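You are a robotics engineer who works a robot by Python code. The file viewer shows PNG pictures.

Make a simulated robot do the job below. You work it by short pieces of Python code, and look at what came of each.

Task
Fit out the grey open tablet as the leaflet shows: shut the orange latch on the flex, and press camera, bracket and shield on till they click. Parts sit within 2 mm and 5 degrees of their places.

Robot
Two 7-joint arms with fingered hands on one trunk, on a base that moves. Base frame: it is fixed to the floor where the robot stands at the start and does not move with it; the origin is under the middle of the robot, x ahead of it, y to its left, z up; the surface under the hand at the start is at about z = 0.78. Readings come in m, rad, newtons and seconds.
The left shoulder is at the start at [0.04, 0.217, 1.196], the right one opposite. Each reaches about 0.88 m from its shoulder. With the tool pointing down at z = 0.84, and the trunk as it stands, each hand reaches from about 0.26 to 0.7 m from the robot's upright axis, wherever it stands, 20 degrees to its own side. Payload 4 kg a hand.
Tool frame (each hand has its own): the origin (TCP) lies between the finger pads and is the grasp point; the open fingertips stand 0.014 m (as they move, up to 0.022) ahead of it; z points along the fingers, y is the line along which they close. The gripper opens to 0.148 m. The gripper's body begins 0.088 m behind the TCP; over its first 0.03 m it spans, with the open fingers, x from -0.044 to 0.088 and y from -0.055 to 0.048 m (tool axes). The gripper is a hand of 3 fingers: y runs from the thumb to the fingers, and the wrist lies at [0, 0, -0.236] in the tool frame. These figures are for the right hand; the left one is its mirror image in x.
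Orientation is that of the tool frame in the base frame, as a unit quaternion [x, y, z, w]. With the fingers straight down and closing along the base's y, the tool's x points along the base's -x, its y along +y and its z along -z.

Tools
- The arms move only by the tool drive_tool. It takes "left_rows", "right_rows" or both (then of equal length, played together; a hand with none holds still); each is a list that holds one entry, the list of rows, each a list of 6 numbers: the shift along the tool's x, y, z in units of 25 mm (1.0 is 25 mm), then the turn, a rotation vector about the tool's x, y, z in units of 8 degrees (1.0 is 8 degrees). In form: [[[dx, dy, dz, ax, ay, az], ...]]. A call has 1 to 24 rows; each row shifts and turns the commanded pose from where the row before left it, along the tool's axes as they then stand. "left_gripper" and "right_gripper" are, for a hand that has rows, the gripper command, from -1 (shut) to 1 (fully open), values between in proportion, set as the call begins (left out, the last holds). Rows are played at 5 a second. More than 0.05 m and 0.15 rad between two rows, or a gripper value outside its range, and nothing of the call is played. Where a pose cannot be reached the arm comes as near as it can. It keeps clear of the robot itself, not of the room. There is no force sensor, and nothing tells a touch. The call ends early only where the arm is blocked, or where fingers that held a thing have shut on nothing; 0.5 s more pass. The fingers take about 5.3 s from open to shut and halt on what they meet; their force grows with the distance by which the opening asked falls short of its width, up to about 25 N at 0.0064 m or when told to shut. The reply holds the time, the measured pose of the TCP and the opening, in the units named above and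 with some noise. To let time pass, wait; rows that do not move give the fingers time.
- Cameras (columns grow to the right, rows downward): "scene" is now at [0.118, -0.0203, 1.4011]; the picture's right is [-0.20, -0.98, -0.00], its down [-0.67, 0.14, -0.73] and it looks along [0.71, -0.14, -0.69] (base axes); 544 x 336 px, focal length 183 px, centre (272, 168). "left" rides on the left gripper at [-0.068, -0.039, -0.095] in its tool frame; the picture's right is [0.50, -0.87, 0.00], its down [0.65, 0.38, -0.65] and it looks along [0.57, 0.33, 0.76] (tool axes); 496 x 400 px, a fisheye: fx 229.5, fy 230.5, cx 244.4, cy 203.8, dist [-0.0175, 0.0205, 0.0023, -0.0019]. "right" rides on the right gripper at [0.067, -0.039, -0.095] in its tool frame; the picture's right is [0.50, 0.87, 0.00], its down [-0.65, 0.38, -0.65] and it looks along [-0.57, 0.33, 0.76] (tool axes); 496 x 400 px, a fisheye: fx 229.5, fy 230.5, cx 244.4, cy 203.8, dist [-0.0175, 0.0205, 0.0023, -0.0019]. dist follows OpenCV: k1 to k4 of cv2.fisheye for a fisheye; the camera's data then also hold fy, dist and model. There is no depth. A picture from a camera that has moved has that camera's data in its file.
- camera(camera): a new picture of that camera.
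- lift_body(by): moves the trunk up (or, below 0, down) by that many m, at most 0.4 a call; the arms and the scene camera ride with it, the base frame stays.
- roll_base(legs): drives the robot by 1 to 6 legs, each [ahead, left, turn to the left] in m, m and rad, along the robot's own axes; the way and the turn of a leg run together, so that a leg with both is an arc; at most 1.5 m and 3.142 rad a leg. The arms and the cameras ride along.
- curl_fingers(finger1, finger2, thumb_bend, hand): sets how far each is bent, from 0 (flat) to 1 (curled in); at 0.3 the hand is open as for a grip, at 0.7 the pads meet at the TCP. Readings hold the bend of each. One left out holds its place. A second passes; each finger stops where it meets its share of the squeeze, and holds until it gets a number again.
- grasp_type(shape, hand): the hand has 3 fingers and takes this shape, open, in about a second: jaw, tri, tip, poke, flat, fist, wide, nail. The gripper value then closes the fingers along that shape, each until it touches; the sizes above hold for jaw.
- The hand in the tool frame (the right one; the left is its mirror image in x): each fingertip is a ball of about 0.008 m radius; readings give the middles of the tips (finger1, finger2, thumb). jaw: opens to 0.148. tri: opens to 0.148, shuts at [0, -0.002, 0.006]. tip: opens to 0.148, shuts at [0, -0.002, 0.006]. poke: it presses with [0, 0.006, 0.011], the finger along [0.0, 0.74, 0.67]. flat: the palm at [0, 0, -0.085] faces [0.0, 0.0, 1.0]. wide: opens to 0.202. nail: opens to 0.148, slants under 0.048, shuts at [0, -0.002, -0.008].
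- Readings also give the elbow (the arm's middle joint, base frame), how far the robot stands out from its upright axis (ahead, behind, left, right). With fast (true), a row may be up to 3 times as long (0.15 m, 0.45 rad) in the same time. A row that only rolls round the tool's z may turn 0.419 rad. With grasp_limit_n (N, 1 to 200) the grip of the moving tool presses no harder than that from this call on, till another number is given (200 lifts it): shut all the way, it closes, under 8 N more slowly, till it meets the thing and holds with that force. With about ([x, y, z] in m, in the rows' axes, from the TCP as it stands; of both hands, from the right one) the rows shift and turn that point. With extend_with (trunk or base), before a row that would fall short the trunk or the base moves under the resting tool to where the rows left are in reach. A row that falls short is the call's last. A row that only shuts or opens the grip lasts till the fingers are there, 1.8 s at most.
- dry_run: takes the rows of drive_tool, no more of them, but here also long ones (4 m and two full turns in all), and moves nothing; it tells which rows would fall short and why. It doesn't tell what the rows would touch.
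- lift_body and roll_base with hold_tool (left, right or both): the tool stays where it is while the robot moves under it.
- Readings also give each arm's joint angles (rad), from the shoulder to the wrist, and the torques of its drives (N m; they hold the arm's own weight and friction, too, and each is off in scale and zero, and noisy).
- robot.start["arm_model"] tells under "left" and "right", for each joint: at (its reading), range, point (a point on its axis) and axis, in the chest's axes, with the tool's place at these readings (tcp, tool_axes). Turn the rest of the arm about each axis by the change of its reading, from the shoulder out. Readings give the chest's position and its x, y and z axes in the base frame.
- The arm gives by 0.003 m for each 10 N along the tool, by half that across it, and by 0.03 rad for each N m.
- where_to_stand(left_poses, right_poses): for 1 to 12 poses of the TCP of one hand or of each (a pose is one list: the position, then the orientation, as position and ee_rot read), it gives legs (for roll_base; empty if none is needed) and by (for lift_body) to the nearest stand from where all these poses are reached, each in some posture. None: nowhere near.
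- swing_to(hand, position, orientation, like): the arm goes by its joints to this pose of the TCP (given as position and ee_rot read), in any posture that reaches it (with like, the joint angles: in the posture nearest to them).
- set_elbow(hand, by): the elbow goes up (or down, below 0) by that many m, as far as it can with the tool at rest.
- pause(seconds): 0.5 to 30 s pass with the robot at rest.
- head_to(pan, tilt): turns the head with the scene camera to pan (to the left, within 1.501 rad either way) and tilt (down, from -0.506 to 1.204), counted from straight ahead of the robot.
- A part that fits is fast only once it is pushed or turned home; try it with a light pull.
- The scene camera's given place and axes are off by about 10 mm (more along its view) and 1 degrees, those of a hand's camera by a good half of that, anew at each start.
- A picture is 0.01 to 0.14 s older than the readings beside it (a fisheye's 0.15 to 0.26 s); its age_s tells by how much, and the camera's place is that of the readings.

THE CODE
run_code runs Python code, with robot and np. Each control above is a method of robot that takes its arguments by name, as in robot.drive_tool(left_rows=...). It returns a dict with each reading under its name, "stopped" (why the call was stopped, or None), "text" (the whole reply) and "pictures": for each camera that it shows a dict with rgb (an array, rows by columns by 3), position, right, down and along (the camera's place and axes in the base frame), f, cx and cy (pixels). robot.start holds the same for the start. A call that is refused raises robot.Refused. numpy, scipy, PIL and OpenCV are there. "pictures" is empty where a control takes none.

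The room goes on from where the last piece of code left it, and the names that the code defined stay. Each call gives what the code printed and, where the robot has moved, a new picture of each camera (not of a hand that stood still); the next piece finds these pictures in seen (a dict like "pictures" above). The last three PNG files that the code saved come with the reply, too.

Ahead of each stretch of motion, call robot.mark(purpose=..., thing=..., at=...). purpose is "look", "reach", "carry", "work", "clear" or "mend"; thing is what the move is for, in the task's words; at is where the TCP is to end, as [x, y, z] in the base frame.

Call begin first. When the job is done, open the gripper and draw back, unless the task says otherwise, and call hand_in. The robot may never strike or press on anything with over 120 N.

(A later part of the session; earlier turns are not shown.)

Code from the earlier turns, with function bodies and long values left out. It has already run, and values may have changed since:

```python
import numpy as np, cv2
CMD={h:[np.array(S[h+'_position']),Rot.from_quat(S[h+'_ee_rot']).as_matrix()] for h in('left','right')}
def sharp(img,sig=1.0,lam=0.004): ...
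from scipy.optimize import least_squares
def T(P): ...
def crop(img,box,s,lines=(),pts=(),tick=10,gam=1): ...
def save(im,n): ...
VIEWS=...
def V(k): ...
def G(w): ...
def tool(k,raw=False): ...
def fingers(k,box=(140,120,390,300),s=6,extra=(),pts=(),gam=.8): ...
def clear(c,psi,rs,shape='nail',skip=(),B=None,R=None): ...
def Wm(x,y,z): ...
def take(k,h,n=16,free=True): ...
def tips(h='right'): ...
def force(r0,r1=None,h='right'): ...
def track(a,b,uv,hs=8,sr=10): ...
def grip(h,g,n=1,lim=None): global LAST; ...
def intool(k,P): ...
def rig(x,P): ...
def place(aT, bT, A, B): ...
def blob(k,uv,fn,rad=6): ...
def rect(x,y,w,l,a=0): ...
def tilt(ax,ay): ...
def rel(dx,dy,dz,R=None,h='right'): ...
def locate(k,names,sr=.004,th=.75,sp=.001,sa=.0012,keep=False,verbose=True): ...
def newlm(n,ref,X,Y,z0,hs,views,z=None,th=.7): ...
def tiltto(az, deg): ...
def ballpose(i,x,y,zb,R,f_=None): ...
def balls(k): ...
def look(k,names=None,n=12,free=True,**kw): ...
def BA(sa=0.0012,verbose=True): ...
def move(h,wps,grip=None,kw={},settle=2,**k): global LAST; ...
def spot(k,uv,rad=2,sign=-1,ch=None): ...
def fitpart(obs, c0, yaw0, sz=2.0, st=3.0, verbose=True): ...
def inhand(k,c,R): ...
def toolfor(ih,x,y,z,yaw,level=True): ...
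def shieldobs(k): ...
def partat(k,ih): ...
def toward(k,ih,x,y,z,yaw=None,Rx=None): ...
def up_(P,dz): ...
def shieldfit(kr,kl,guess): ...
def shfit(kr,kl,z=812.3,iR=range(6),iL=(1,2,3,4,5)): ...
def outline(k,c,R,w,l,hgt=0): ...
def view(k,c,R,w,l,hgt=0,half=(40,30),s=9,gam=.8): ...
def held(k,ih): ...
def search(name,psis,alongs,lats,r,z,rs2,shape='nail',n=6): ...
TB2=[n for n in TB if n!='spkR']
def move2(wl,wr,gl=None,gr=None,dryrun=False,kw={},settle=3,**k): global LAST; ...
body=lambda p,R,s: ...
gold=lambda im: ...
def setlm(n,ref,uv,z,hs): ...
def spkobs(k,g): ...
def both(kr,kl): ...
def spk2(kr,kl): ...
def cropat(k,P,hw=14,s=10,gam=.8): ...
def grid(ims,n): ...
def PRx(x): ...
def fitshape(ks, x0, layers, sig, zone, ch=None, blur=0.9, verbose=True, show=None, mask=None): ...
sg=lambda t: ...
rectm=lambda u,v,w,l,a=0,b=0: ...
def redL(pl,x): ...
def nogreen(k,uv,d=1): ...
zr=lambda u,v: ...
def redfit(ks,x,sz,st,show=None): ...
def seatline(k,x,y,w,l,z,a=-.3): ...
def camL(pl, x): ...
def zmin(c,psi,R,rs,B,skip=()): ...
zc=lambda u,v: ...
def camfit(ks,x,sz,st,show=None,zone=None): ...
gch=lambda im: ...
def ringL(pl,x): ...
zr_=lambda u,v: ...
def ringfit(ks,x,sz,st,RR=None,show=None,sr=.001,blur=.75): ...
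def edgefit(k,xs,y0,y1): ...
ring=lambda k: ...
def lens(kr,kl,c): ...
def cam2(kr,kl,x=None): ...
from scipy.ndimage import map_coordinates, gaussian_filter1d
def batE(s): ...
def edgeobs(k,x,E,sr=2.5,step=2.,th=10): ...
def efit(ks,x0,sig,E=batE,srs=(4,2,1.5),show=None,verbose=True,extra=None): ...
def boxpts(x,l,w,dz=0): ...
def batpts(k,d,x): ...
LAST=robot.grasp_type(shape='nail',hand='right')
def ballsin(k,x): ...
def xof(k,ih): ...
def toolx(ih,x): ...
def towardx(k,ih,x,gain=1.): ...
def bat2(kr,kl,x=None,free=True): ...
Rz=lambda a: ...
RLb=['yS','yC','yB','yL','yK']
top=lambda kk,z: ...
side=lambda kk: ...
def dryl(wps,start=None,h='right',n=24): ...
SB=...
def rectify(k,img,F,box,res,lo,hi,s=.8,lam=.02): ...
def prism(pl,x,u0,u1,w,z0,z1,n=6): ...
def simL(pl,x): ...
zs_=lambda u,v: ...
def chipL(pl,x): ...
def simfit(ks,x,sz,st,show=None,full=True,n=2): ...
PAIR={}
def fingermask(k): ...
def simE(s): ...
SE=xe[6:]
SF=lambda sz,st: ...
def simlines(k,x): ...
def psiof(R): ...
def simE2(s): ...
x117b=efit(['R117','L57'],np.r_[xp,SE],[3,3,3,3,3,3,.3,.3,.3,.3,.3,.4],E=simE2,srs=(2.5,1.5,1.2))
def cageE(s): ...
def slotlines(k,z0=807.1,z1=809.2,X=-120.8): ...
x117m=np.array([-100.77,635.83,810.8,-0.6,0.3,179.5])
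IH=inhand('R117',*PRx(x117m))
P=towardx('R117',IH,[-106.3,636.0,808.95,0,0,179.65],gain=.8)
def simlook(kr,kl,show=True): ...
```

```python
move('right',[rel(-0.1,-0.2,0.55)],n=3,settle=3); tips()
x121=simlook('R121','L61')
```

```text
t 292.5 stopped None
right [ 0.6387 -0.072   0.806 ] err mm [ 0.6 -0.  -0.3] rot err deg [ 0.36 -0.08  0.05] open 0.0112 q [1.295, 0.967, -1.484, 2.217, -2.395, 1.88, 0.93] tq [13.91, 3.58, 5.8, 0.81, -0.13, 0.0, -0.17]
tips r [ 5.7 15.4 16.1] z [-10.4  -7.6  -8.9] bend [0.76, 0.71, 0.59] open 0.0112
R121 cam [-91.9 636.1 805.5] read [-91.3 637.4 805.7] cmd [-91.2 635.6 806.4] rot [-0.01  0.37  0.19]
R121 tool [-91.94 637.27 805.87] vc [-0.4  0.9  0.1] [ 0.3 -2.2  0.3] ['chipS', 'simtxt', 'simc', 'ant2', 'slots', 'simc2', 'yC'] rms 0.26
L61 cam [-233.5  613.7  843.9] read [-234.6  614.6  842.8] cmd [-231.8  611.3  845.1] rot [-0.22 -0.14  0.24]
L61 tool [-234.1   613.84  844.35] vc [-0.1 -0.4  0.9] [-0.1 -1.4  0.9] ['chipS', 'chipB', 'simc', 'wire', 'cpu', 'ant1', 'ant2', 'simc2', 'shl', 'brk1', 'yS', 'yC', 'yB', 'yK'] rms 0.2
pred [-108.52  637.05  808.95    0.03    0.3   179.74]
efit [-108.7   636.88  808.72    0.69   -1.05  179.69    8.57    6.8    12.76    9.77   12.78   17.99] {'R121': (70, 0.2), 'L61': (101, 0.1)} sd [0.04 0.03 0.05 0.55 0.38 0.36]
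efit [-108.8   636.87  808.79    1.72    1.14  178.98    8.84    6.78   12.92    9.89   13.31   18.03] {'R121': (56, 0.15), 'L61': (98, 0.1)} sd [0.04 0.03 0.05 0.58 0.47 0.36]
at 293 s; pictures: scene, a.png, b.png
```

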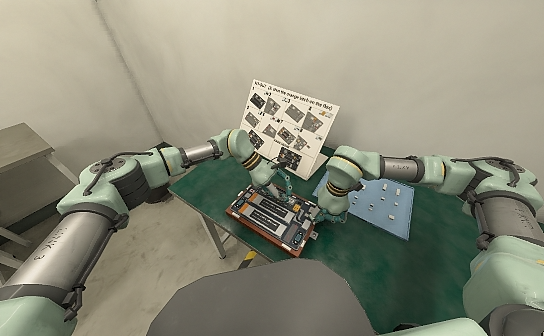

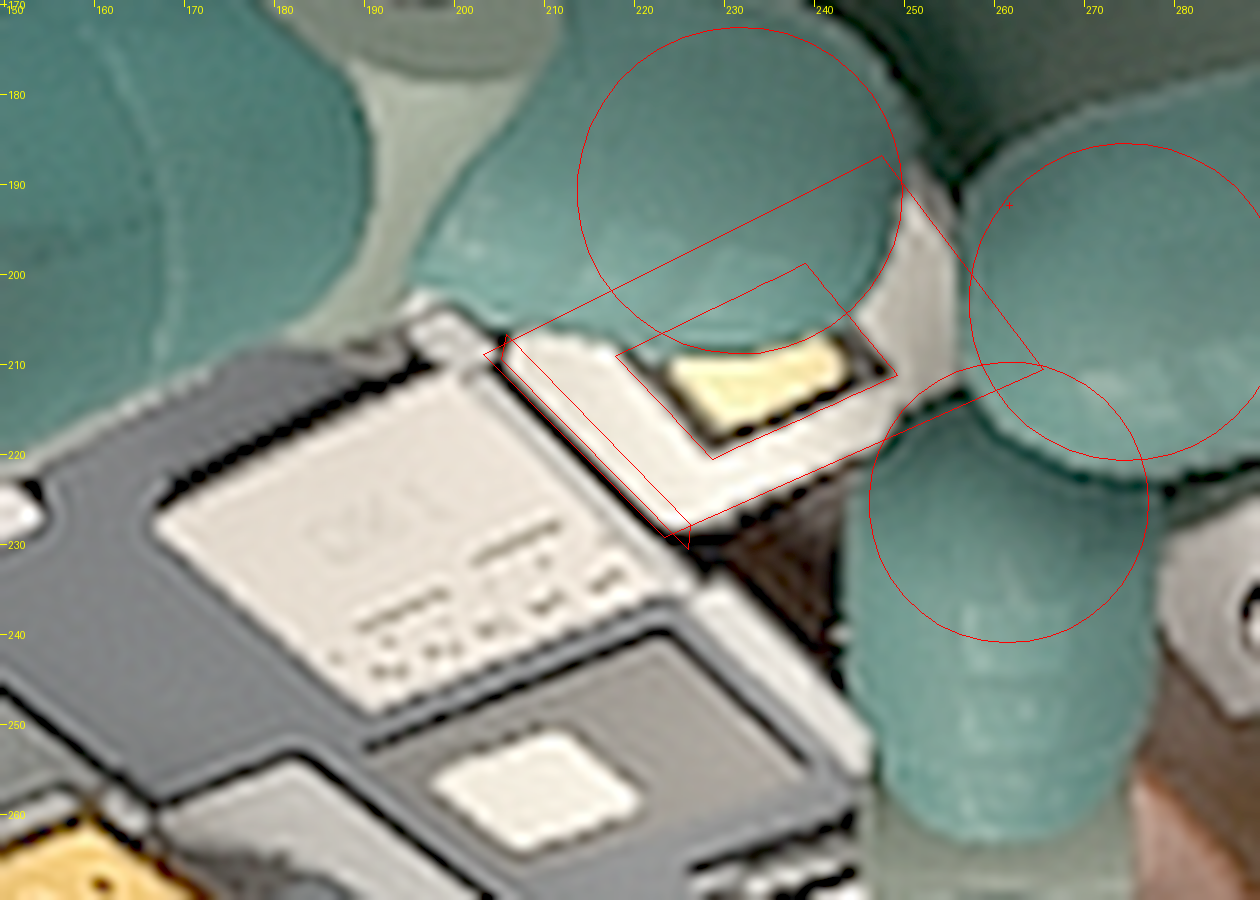

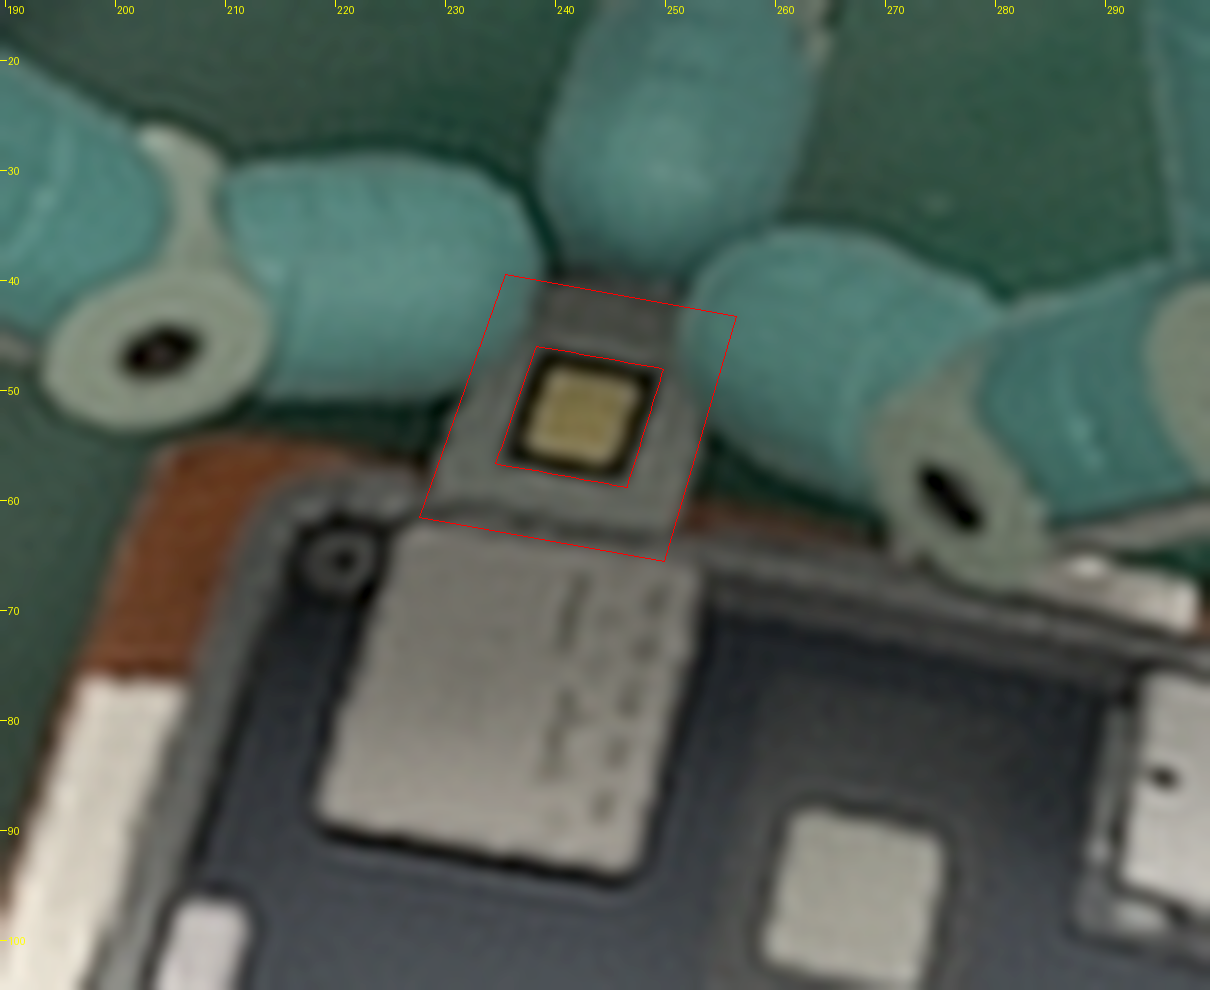

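```python
robot.mark(purpose='work',thing='SIM tray',at=Wm(-102.5,636.0,806.1).tolist())
r_free=LAST
move('right',[(Wm(-94.4,635.6,806.3),CMD['right'][1])],n=4,settle=2); tips()
try: print(force(r_free))
except Exception as e: print(e)
x122=simlook('R122','L62')
```

```text
t 293.8 stopped None
right [ 0.6389 -0.0681  0.8059] err mm [ 0.   0.8 -0.4] rot err deg [ 0.36 -0.08  0.05] open 0.0112 q [1.297, 0.958, -1.484, 2.213, -2.396, 1.881, 0.934] tq [13.76, 2.96, 5.79, 1.06, -0.15, 0.03, -0.13]
tips r [ 5.7 15.4 16.1] z [-10.4  -7.6  -8.9] bend [0.76, 0.71, 0.59] open 0.0112
force on hand [0.3 0.4 0.1] resid [-0.07 -0.43  0.    0.16 -0.08  0.07  0.04]
[0.2605 0.3985 0.1401]
R122 cam [-94.7 636.5 805.5] read [-95.1 636.6 805.6] cmd [-94.4 635.6 806.3] rot [-0.01  0.37  0.03]
R122 tool [-93.64 636.07 805.86] vc [ 1.  -0.2  0.1] [ 0.1 -1.9  1.1] ['chipS', 'simtxt', 'simc', 'ant2', 'slots', 'simc2', 'yC'] rms 0.2
L62 cam [-233.6  613.6  843.8] read [-234.8  614.6  842.7] cmd [-231.8  611.3  845.1] rot [-0.22 -0.14  0.25]
L62 tool [-233.37  613.81  844.53] vc [ 0.8 -0.3  1.2] [ 0.2 -1.  -1.4] ['chipS', 'chipB', 'simc', 'wire', 'cpu', 'ant2', 'simc2', 'shl', 'brk1', 'yS', 'yC', 'yB', 'yK'] rms 0.17
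pred [-110.22  635.89  808.94    0.02    0.29  179.62]
efit [-110.17  635.96  809.22    2.82    0.13  178.94    8.57    6.8    12.76    9.77   12.78   17.99] {'R122': (56, 0.12), 'L62': (101, 0.11)} sd [0.04 0.03 0.05 0.57 0.48 0.38]
efit [-110.15  635.96  809.16    2.4     0.6   178.48    8.84    6.78   12.92    9.89   13.31   18.03] {'R122': (58, 0.2), 'L62': (101, 0.1)} sd [0.04 0.03 0.05 0.56 0.47 0.37]
at 294 s; pictures: scene, right, a.png, b.png
```

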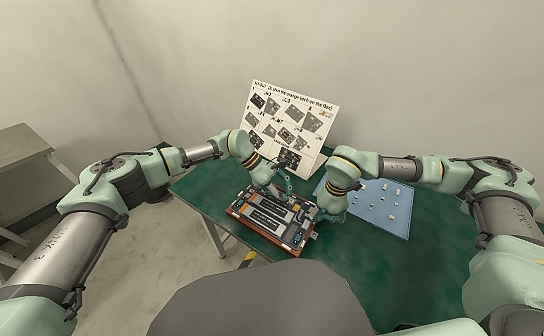

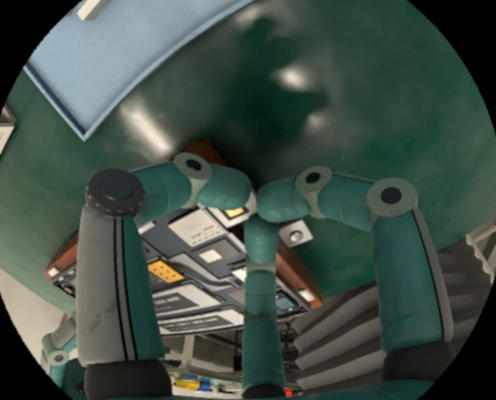

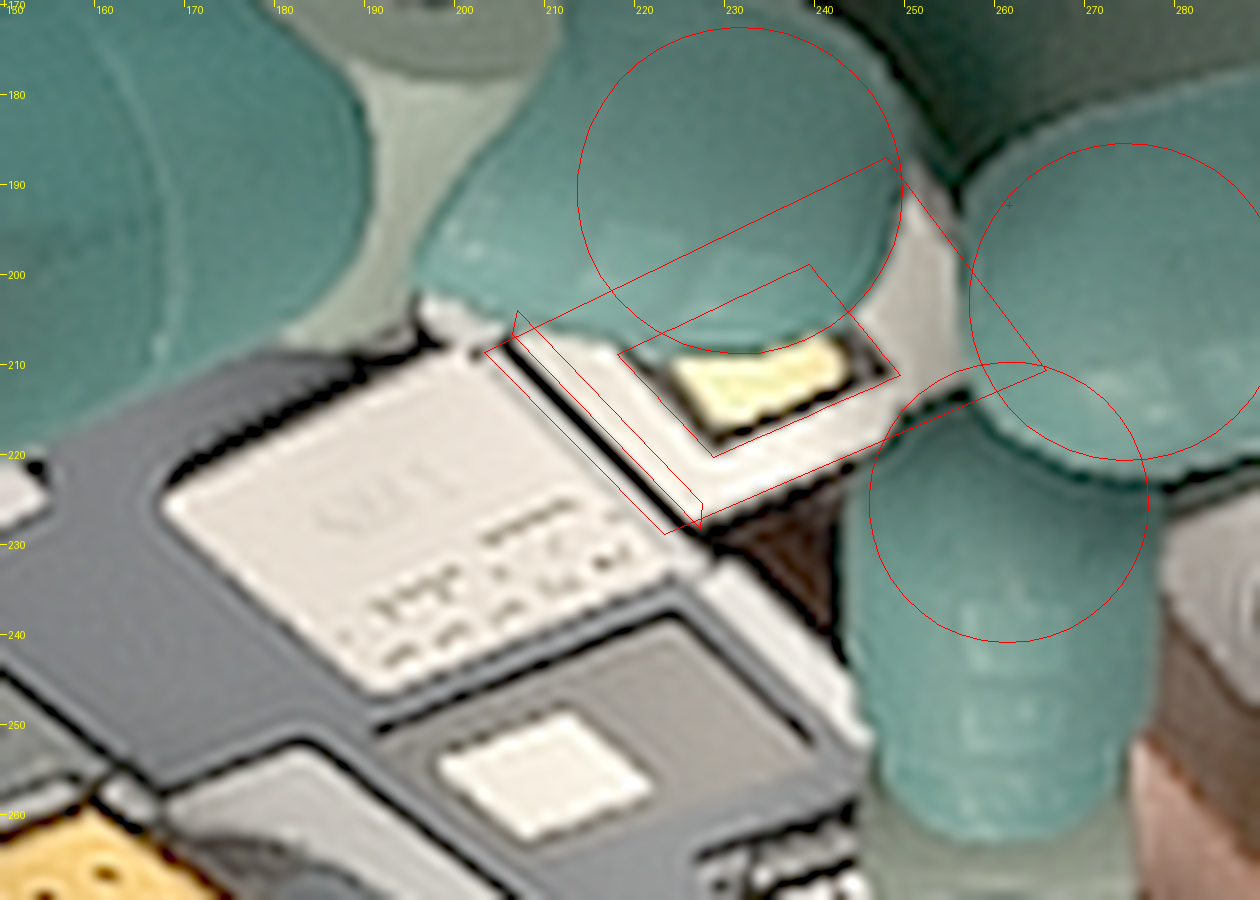

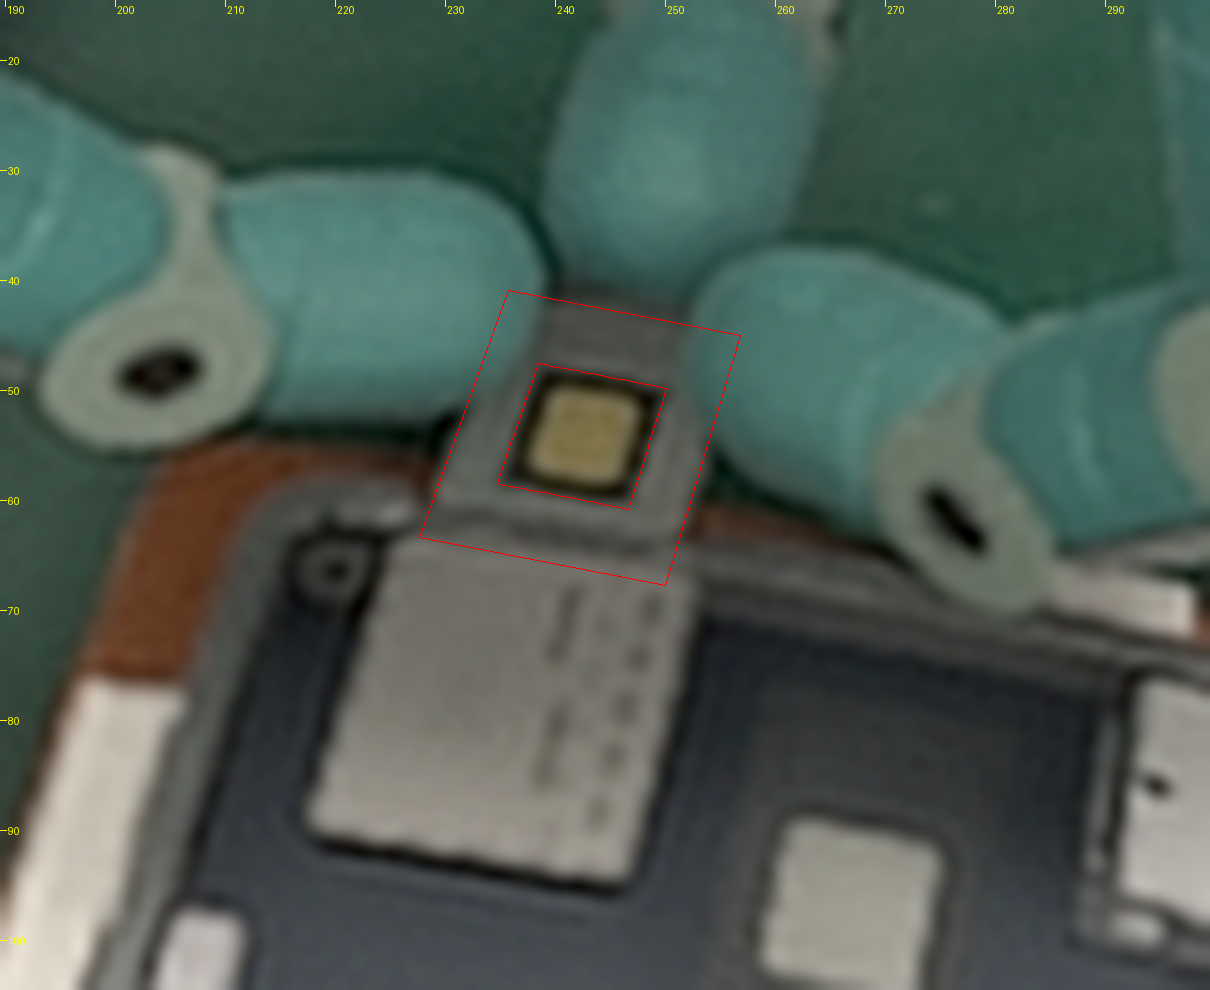

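```python
def shift(k0,k1,c,hw):
    a=VIEWS[k0][1]['avg'].mean(2).astype(np.float32); b=VIEWS[k1][1]['avg'].mean(2).astype(np.float32)
    yy,xx=np.mgrid[c[1]-hw[1]:c[1]+hw[1]+1,c[0]-hw[0]:c[0]+hw[0]+1]; t=a[yy,xx].ravel()
    def r(d):
        s=map_coordinates(b,[yy.ravel()+d[1],xx.ravel()+d[0]],order=3); return (s-s.mean())/s.std()-(t-t.mean())/t.std()
    return np.round(least_squares(r,[0.01,0.01],diff_step=None,jac='3-point',x_scale=.5).x if 0 else min((least_squares(r,np.array(d0)+.3,diff_step=1e-2) for d0 in([0,0],[-1,1],[1,-1])),key=lambda o:o.cost).x,2)
for k0,k1 in(('L57','L61'),('L61','L62')):
    print(k0,k1,'cage',shift(k0,k1,(232,88),(18,8)),'chip',shift(k0,k1,(267,96),(11,11)),'jigclamp',shift(k0,k1,(195,77),(5,6)),'wood',shift(k0,k1,(202,60),(4,6)))
print('in hand',shift('R121','R122',(235,214),(10,4)),shift('R119','R121',(235,214),(10,4)))
a=np.hstack([crop(sharp(VIEWS[k][1]['avg'],1,.003),(185,40,265,110),9,gam=.8) for k in('L61','L62')]); save(a,'a.png')
d=np.clip(128+4*(VIEWS['L62'][1]['avg']-VIEWS['L61'][1]['avg']),0,255).astype(np.uint8); save(crop(d,(0,0,496,400),3,tick=50),'b.png')
```

```text
L57 L61 cage [0.06 0.1 ] chip [ 0.09 -0.18] jigclamp [-0.02  0.03] wood [-0.81  1.01]
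L61 L62 cage [-0.6   0.92] chip [-0.44  0.88] jigclamp [-0.22  0.33] wood [-0.68  1.75]
in hand [ 0.19 -0.15] [0.04 0.1 ]
at 294 s; pictures: a.png, b.png
```

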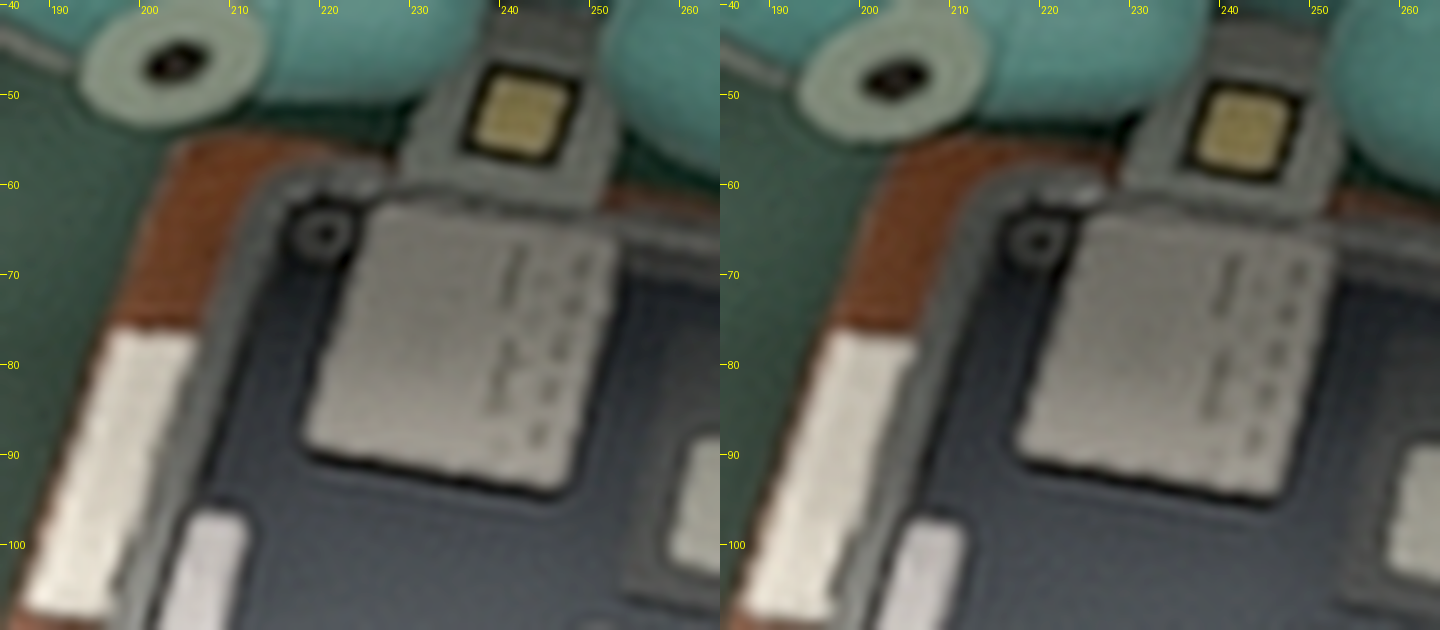

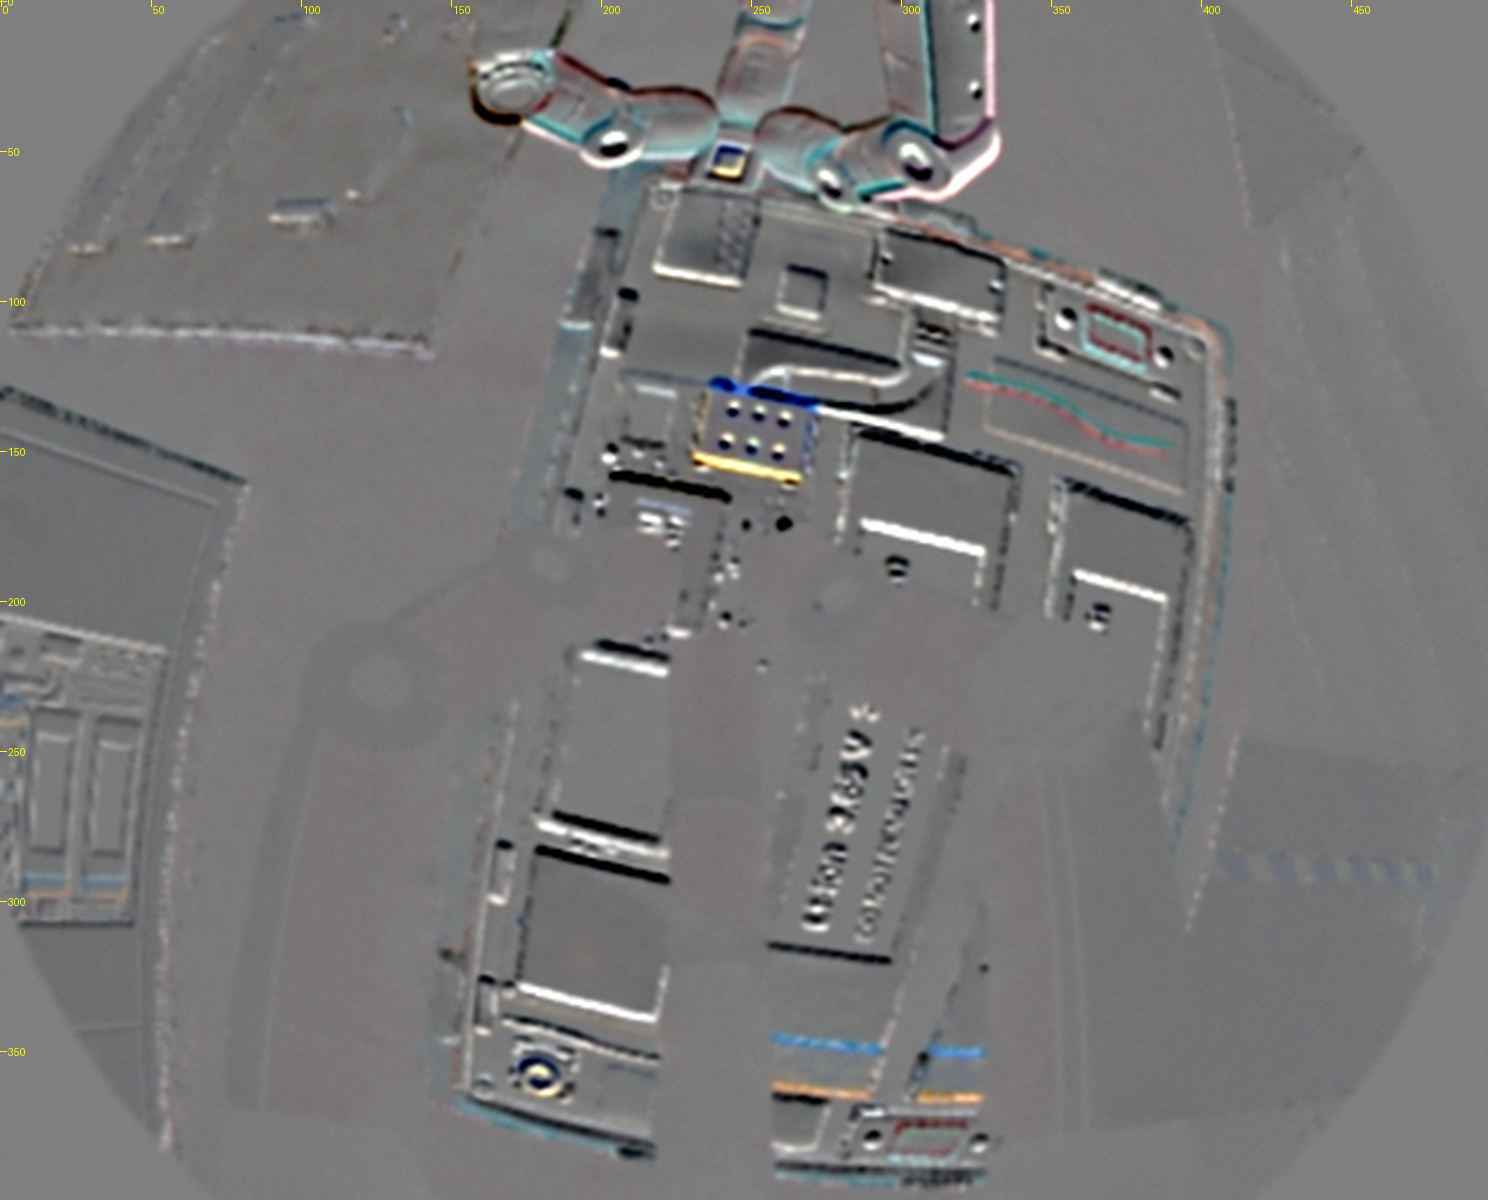

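```python
move('right',[(Wm(-95.9,635.75,806.2),CMD['right'][1])],n=3,settle=2); tips()
force(r_free)
x123=simlook('R123','L63')
print('cage',shift('L62','L63',(232,88),(18,8)),'in hand',shift('R122','R123',(235,214),(10,4)))
```

```text
t 294.9 stopped None
right [ 0.6394 -0.0673  0.8064] err mm [0.  0.1 0.2] rot err deg [ 0.27 -0.01  0.05] open 0.0112 q [1.299, 0.955, -1.484, 2.208, -2.395, 1.885, 0.93] tq [15.07, 2.98, 6.12, 1.05, -0.25, -0.11, -0.16]
tips r [ 5.7 15.4 16.1] z [-10.4  -7.6  -8.9] bend [0.76, 0.71, 0.59] open 0.0112
force on hand [ 0.7  0.1 -1.5] resid [ 0.49 -0.37 -0.26  0.17 -0.06  0.03  0.01]
R123 cam [-96.8 636.2 807.4] read [-96.  636.9 806.1] cmd [-95.9 635.8 806.2] rot [0.02 0.23 0.03]
R123 tool [-95.71 635.62 805.78] vc [ 0.5 -0.7 -0.8] [-0.1 -0.9  0.3] ['chipS', 'simtxt', 'simc', 'ant2', 'slots', 'simc2', 'yC'] rms 0.12
L63 cam [-233.5  613.8  843.8] read [-234.6  614.6  842.7] cmd [-231.8  611.3  845.1] rot [-0.22 -0.13  0.24]
L63 tool [-233.5   613.58  844.45] vc [ 0.5 -0.7  1.1] [ 0.1 -1.6 -2.7] ['chipS', 'chipB', 'simc', 'wire', 'cpu', 'ant2', 'simc2', 'shl', 'brk1', 'yS', 'yC', 'yB', 'yK'] rms 0.21
pred [-112.3   635.45  808.8    -0.01    0.12  179.57]
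efit [-112.05  635.84  809.41    3.27   -0.05  178.52    8.57    6.8    12.76    9.77   12.78   17.99] {'R123': (54, 0.19), 'L63': (98, 0.11)} sd [0.04 0.03 0.05 0.59 0.49 0.42]
efit [-112.01  635.84  809.34    2.92    0.66  178.17    8.84    6.78   12.92    9.89   13.31   18.03] {'R123': (58, 0.2), 'L63': (97, 0.11)} sd [0.04 0.03 0.05 0.58 0.52 0.41]
cage [-0.39 -0.12] in hand [-0.05 -0.15]
at 295 s; pictures: scene, a.png, b.png
```

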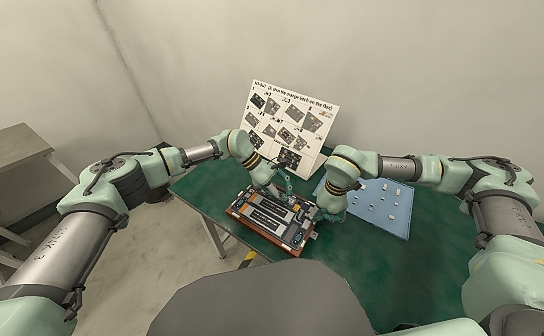

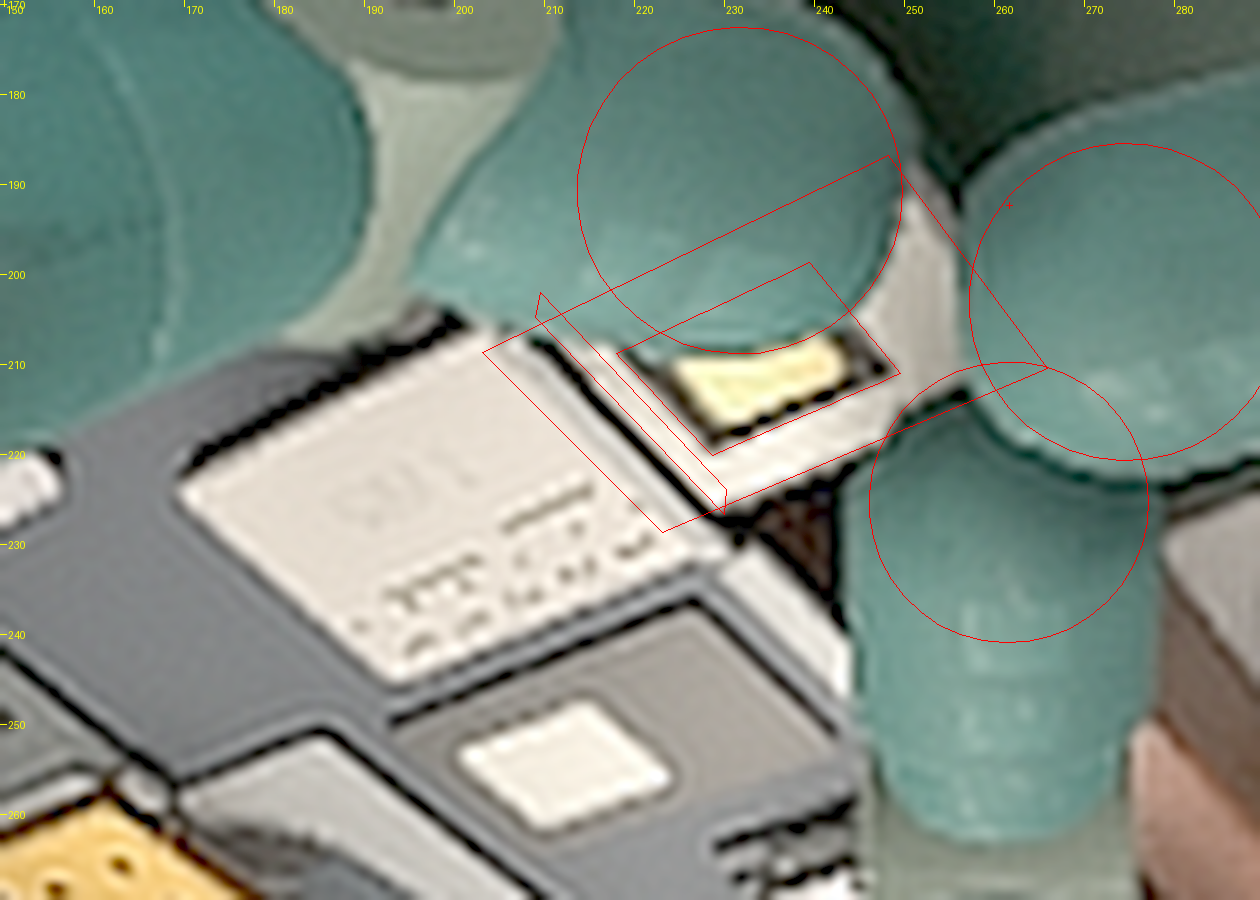

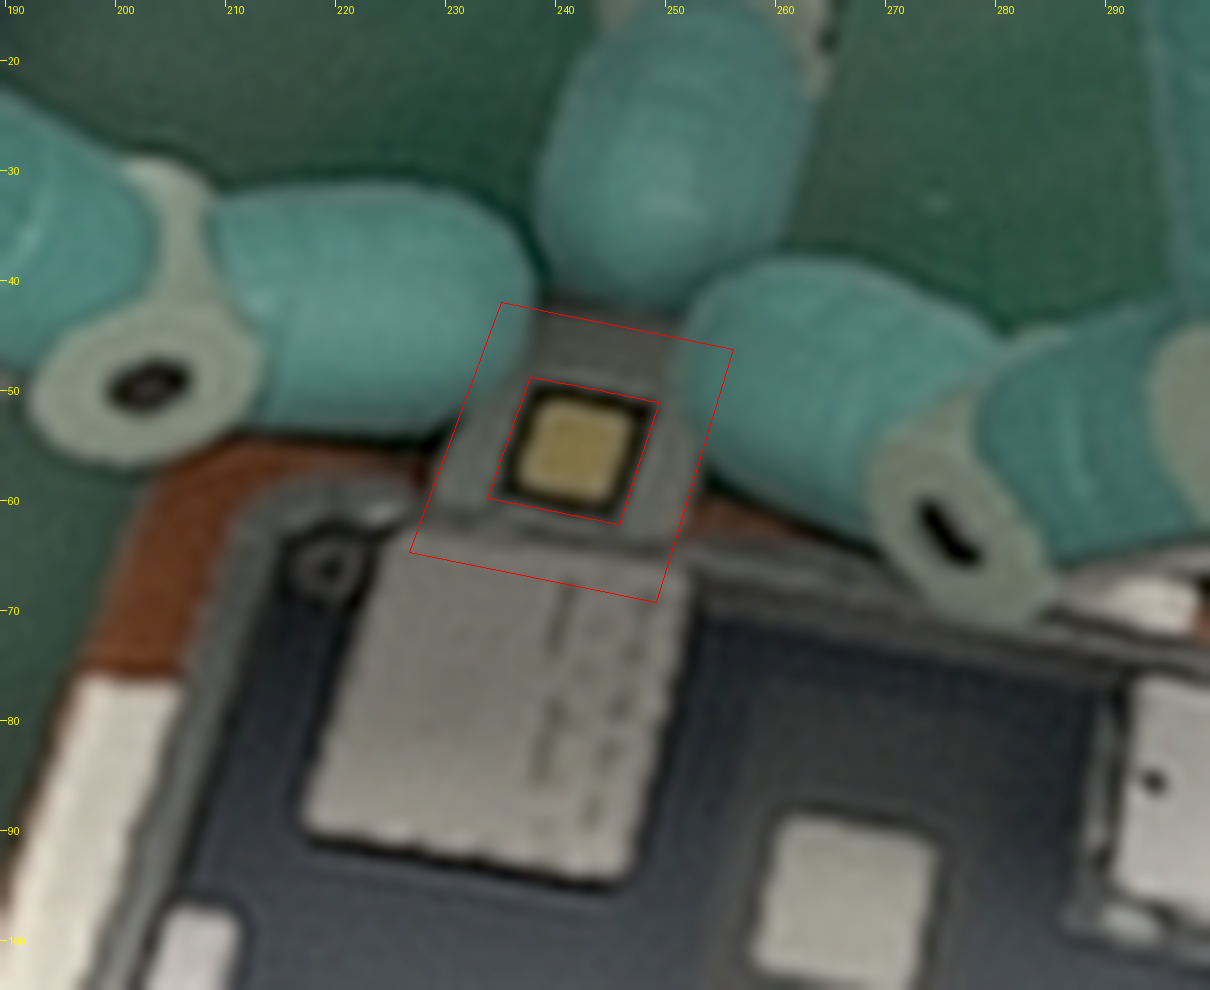

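```python
for X in(-101,-102,-103): print(X,clear([X,636,805.8],117,[15.5],B=SB,R=tool('R123')[1]))
move('right',[(Wm(-102.0,635.7,805.9),CMD['right'][1])],n=6,settle=2); tips()
force(r_free)
def chipE(s): return simE(s)[:8]
def simlook2(kr,kl,xp=None,sz=.3):
    look(kr,TB2+RLb,sp=.002,sa=.002); take(kl,'left'); locate(kl,TB2+RLb,sp=.002,sa=.003); PAIR[kl]=kr
    if xp is None: xp=xof(kr,IH)
    print('pred',np.round(xp,2))
    save(fingers(kr,(150,150,330,290),7,extra=simlines(kr,xp),gam=.6),'a.png')
    save(crop(sharp(VIEWS[kl][1]['avg'],1,.003),(180,15,310,115),10,simlines(kl,xp),gam=.8),'b.png')
    return xp
x124=simlook2('R124','L64')
print('cage',shift('L63','L64',(232,88),(18,8)))
```

```text
-101 [('wallN', -0.2), ('clamp', 1.1), ('wallF', 1.5)]
-102 [('wallN', -0.8), ('wallF', 0.8), ('clamp', 1.1)]
-103 [('wallN', -1.3), ('wallF', 0.1), ('clamp', 1.1)]
t 296.6 stopped None
right [ 0.6406 -0.0628  0.8066] err mm [-0.3 -1.3  0.7] rot err deg [0.25 0.15 0.21] open 0.0111 q [1.3, 0.942, -1.482, 2.197, -2.391, 1.887, 0.929] tq [15.28, 2.23, 6.39, 0.93, -0.46, -0.48, -0.15]
tips r [ 5.7 15.4 16.1] z [-10.4  -7.6  -8.9] bend [0.76, 0.71, 0.59] open 0.0111
force on hand [ 2.6  0.  -0.8] resid [ 0.54 -0.51 -0.29  0.18 -0.07  0.05  0.02]
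R124 cam [-100.   636.9  806.3] read [-100.7  636.9  806.3] cmd [-102.   635.7  805.9] rot [-0.14  0.36  0.2 ]
R124 tool [-100.17  635.54  805.91] vc [ 0.8 -0.9 -0.2] [-0.4 -0.2 -0.1] ['chipS', 'simtxt', 'simc', 'ant2', 'slots', 'simc2', 'yC'] rms 0.1
L64 cam [-233.2  613.6  843.9] read [-234.4  614.6  842.8] cmd [-231.8  611.3  845.1] rot [-0.22 -0.13  0.23]
L64 tool [-233.34  613.56  844.49] vc [ 0.4 -0.8  1. ] [-0.8 -3.  -2.8] ['chipS', 'chipB', 'simc', 'wire', 'cpu', 'ant2', 'simc2', 'shl', 'brk1', 'yS', 'yC', 'yB', 'yK'] rms 0.26
pred [-116.76  635.34  808.96   -0.19    0.22  179.73]
cage [0.01 0.12]
at 297 s; pictures: scene, right, a.png, b.png
```

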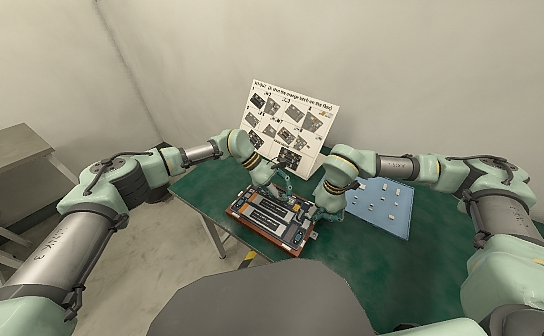

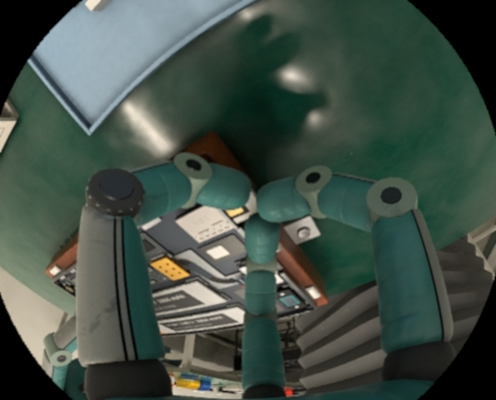

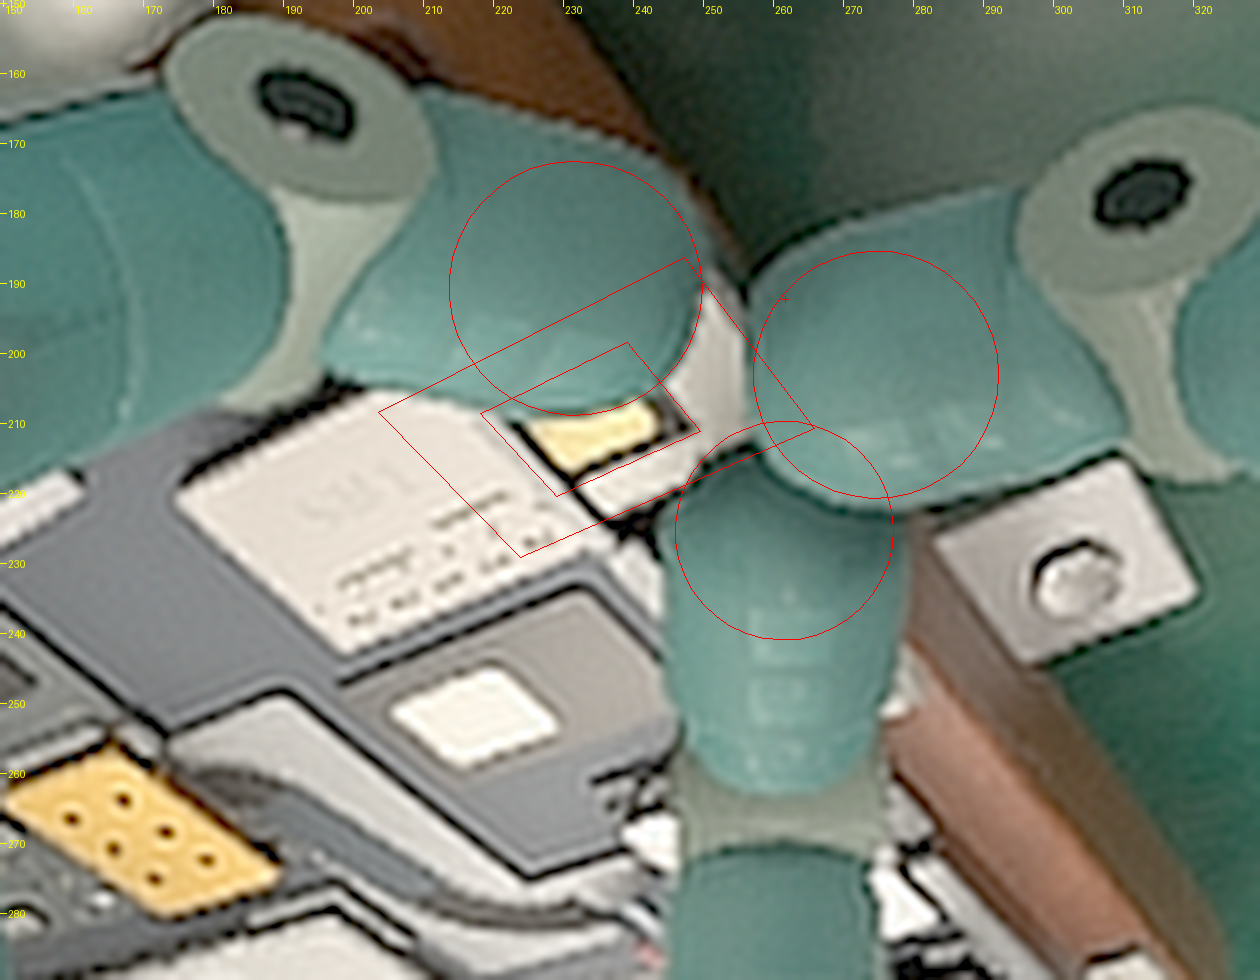

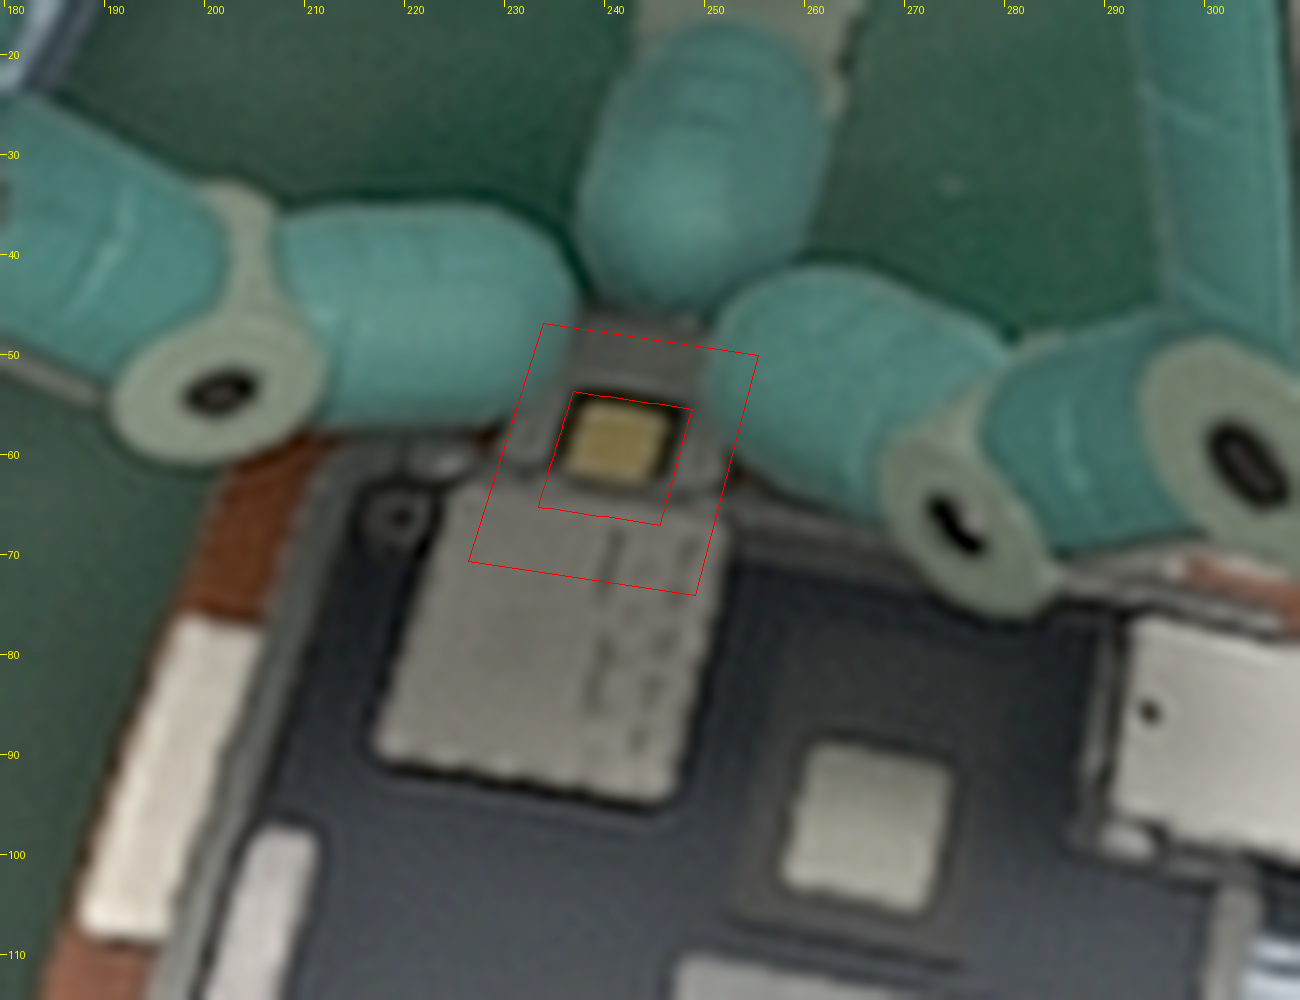

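```python
print(G(.019))
move('right',[(Wm(-99.8,635.7,805.7),CMD['right'][1])],grip=G(.019),n=4,settle=2); tips()
force(r_free)
x125=simlook2('R125','L65',xp=np.array([-116.6,635.9,809,0,0,179.6]))
print('cage',shift('L64','L65',(232,88),(18,8)),'sim',shift('L64','L65',(241,57),(7,4)))
ballsin('R125',x125)
```

```text
-0.7432432432432432
t 298.6 stopped None
right [ 0.6407 -0.0632  0.8069] err mm [0.4 0.5 1.2] rot err deg [ 0.52 -0.06  0.05] open 0.0169 q [1.299, 0.946, -1.482, 2.201, -2.393, 1.883, 0.93] tq [13.07, 2.32, 5.26, 0.92, -0.08, -0.16, -0.14]
tips r [ 8.5 19.4 17.5] z [-10.3  -8.8  -8.4] bend [0.75, 0.7, 0.58] open 0.0169
force on hand [1.4 1.1 2.8] resid [ 0.08 -0.52 -0.04  0.02 -0.05  0.07  0.03]
R125 cam [-98.6 636.4 806.2] read [-100.3  637.1  806.6] cmd [-99.8 635.7 805.7] rot [-0.13  0.55  0.2 ]
R125 tool [-99.72 635.89 806.32] vc [-0.2 -0.5  0.3] [-0.4 -0.7 -0.9] ['chipS', 'simtxt', 'simc', 'xtal', 'ant2', 'slots', 'simc2', 'yC'] rms 0.11
L65 cam [-233.4  613.6  843.9] read [-234.6  614.5  842.8] cmd [-231.8  611.3  845.1] rot [-0.22 -0.13  0.25]
L65 tool [-233.62  613.44  844.66] vc [ 0.3 -0.8  1.2] [-0.7 -2.4 -3. ] ['chipS', 'chipB', 'simc', 'wire', 'cpu', 'ant2', 'simc2', 'shl', 'brk1', 'yS', 'yC', 'yB', 'yK'] rms 0.22
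pred [-116.6  635.9  809.     0.     0.   179.6]
cage [-0.07 -0.22] sim [-0.29  1.1 ]
TCP in part [-16.9  -0.1  -2.7] balls [[-25.5, 0.6, 7.5], [-6.8, 16.4, 6.1], [-8.3, -15.3, 5.9]]
at 299 s; pictures: scene, right, a.png, b.png
```

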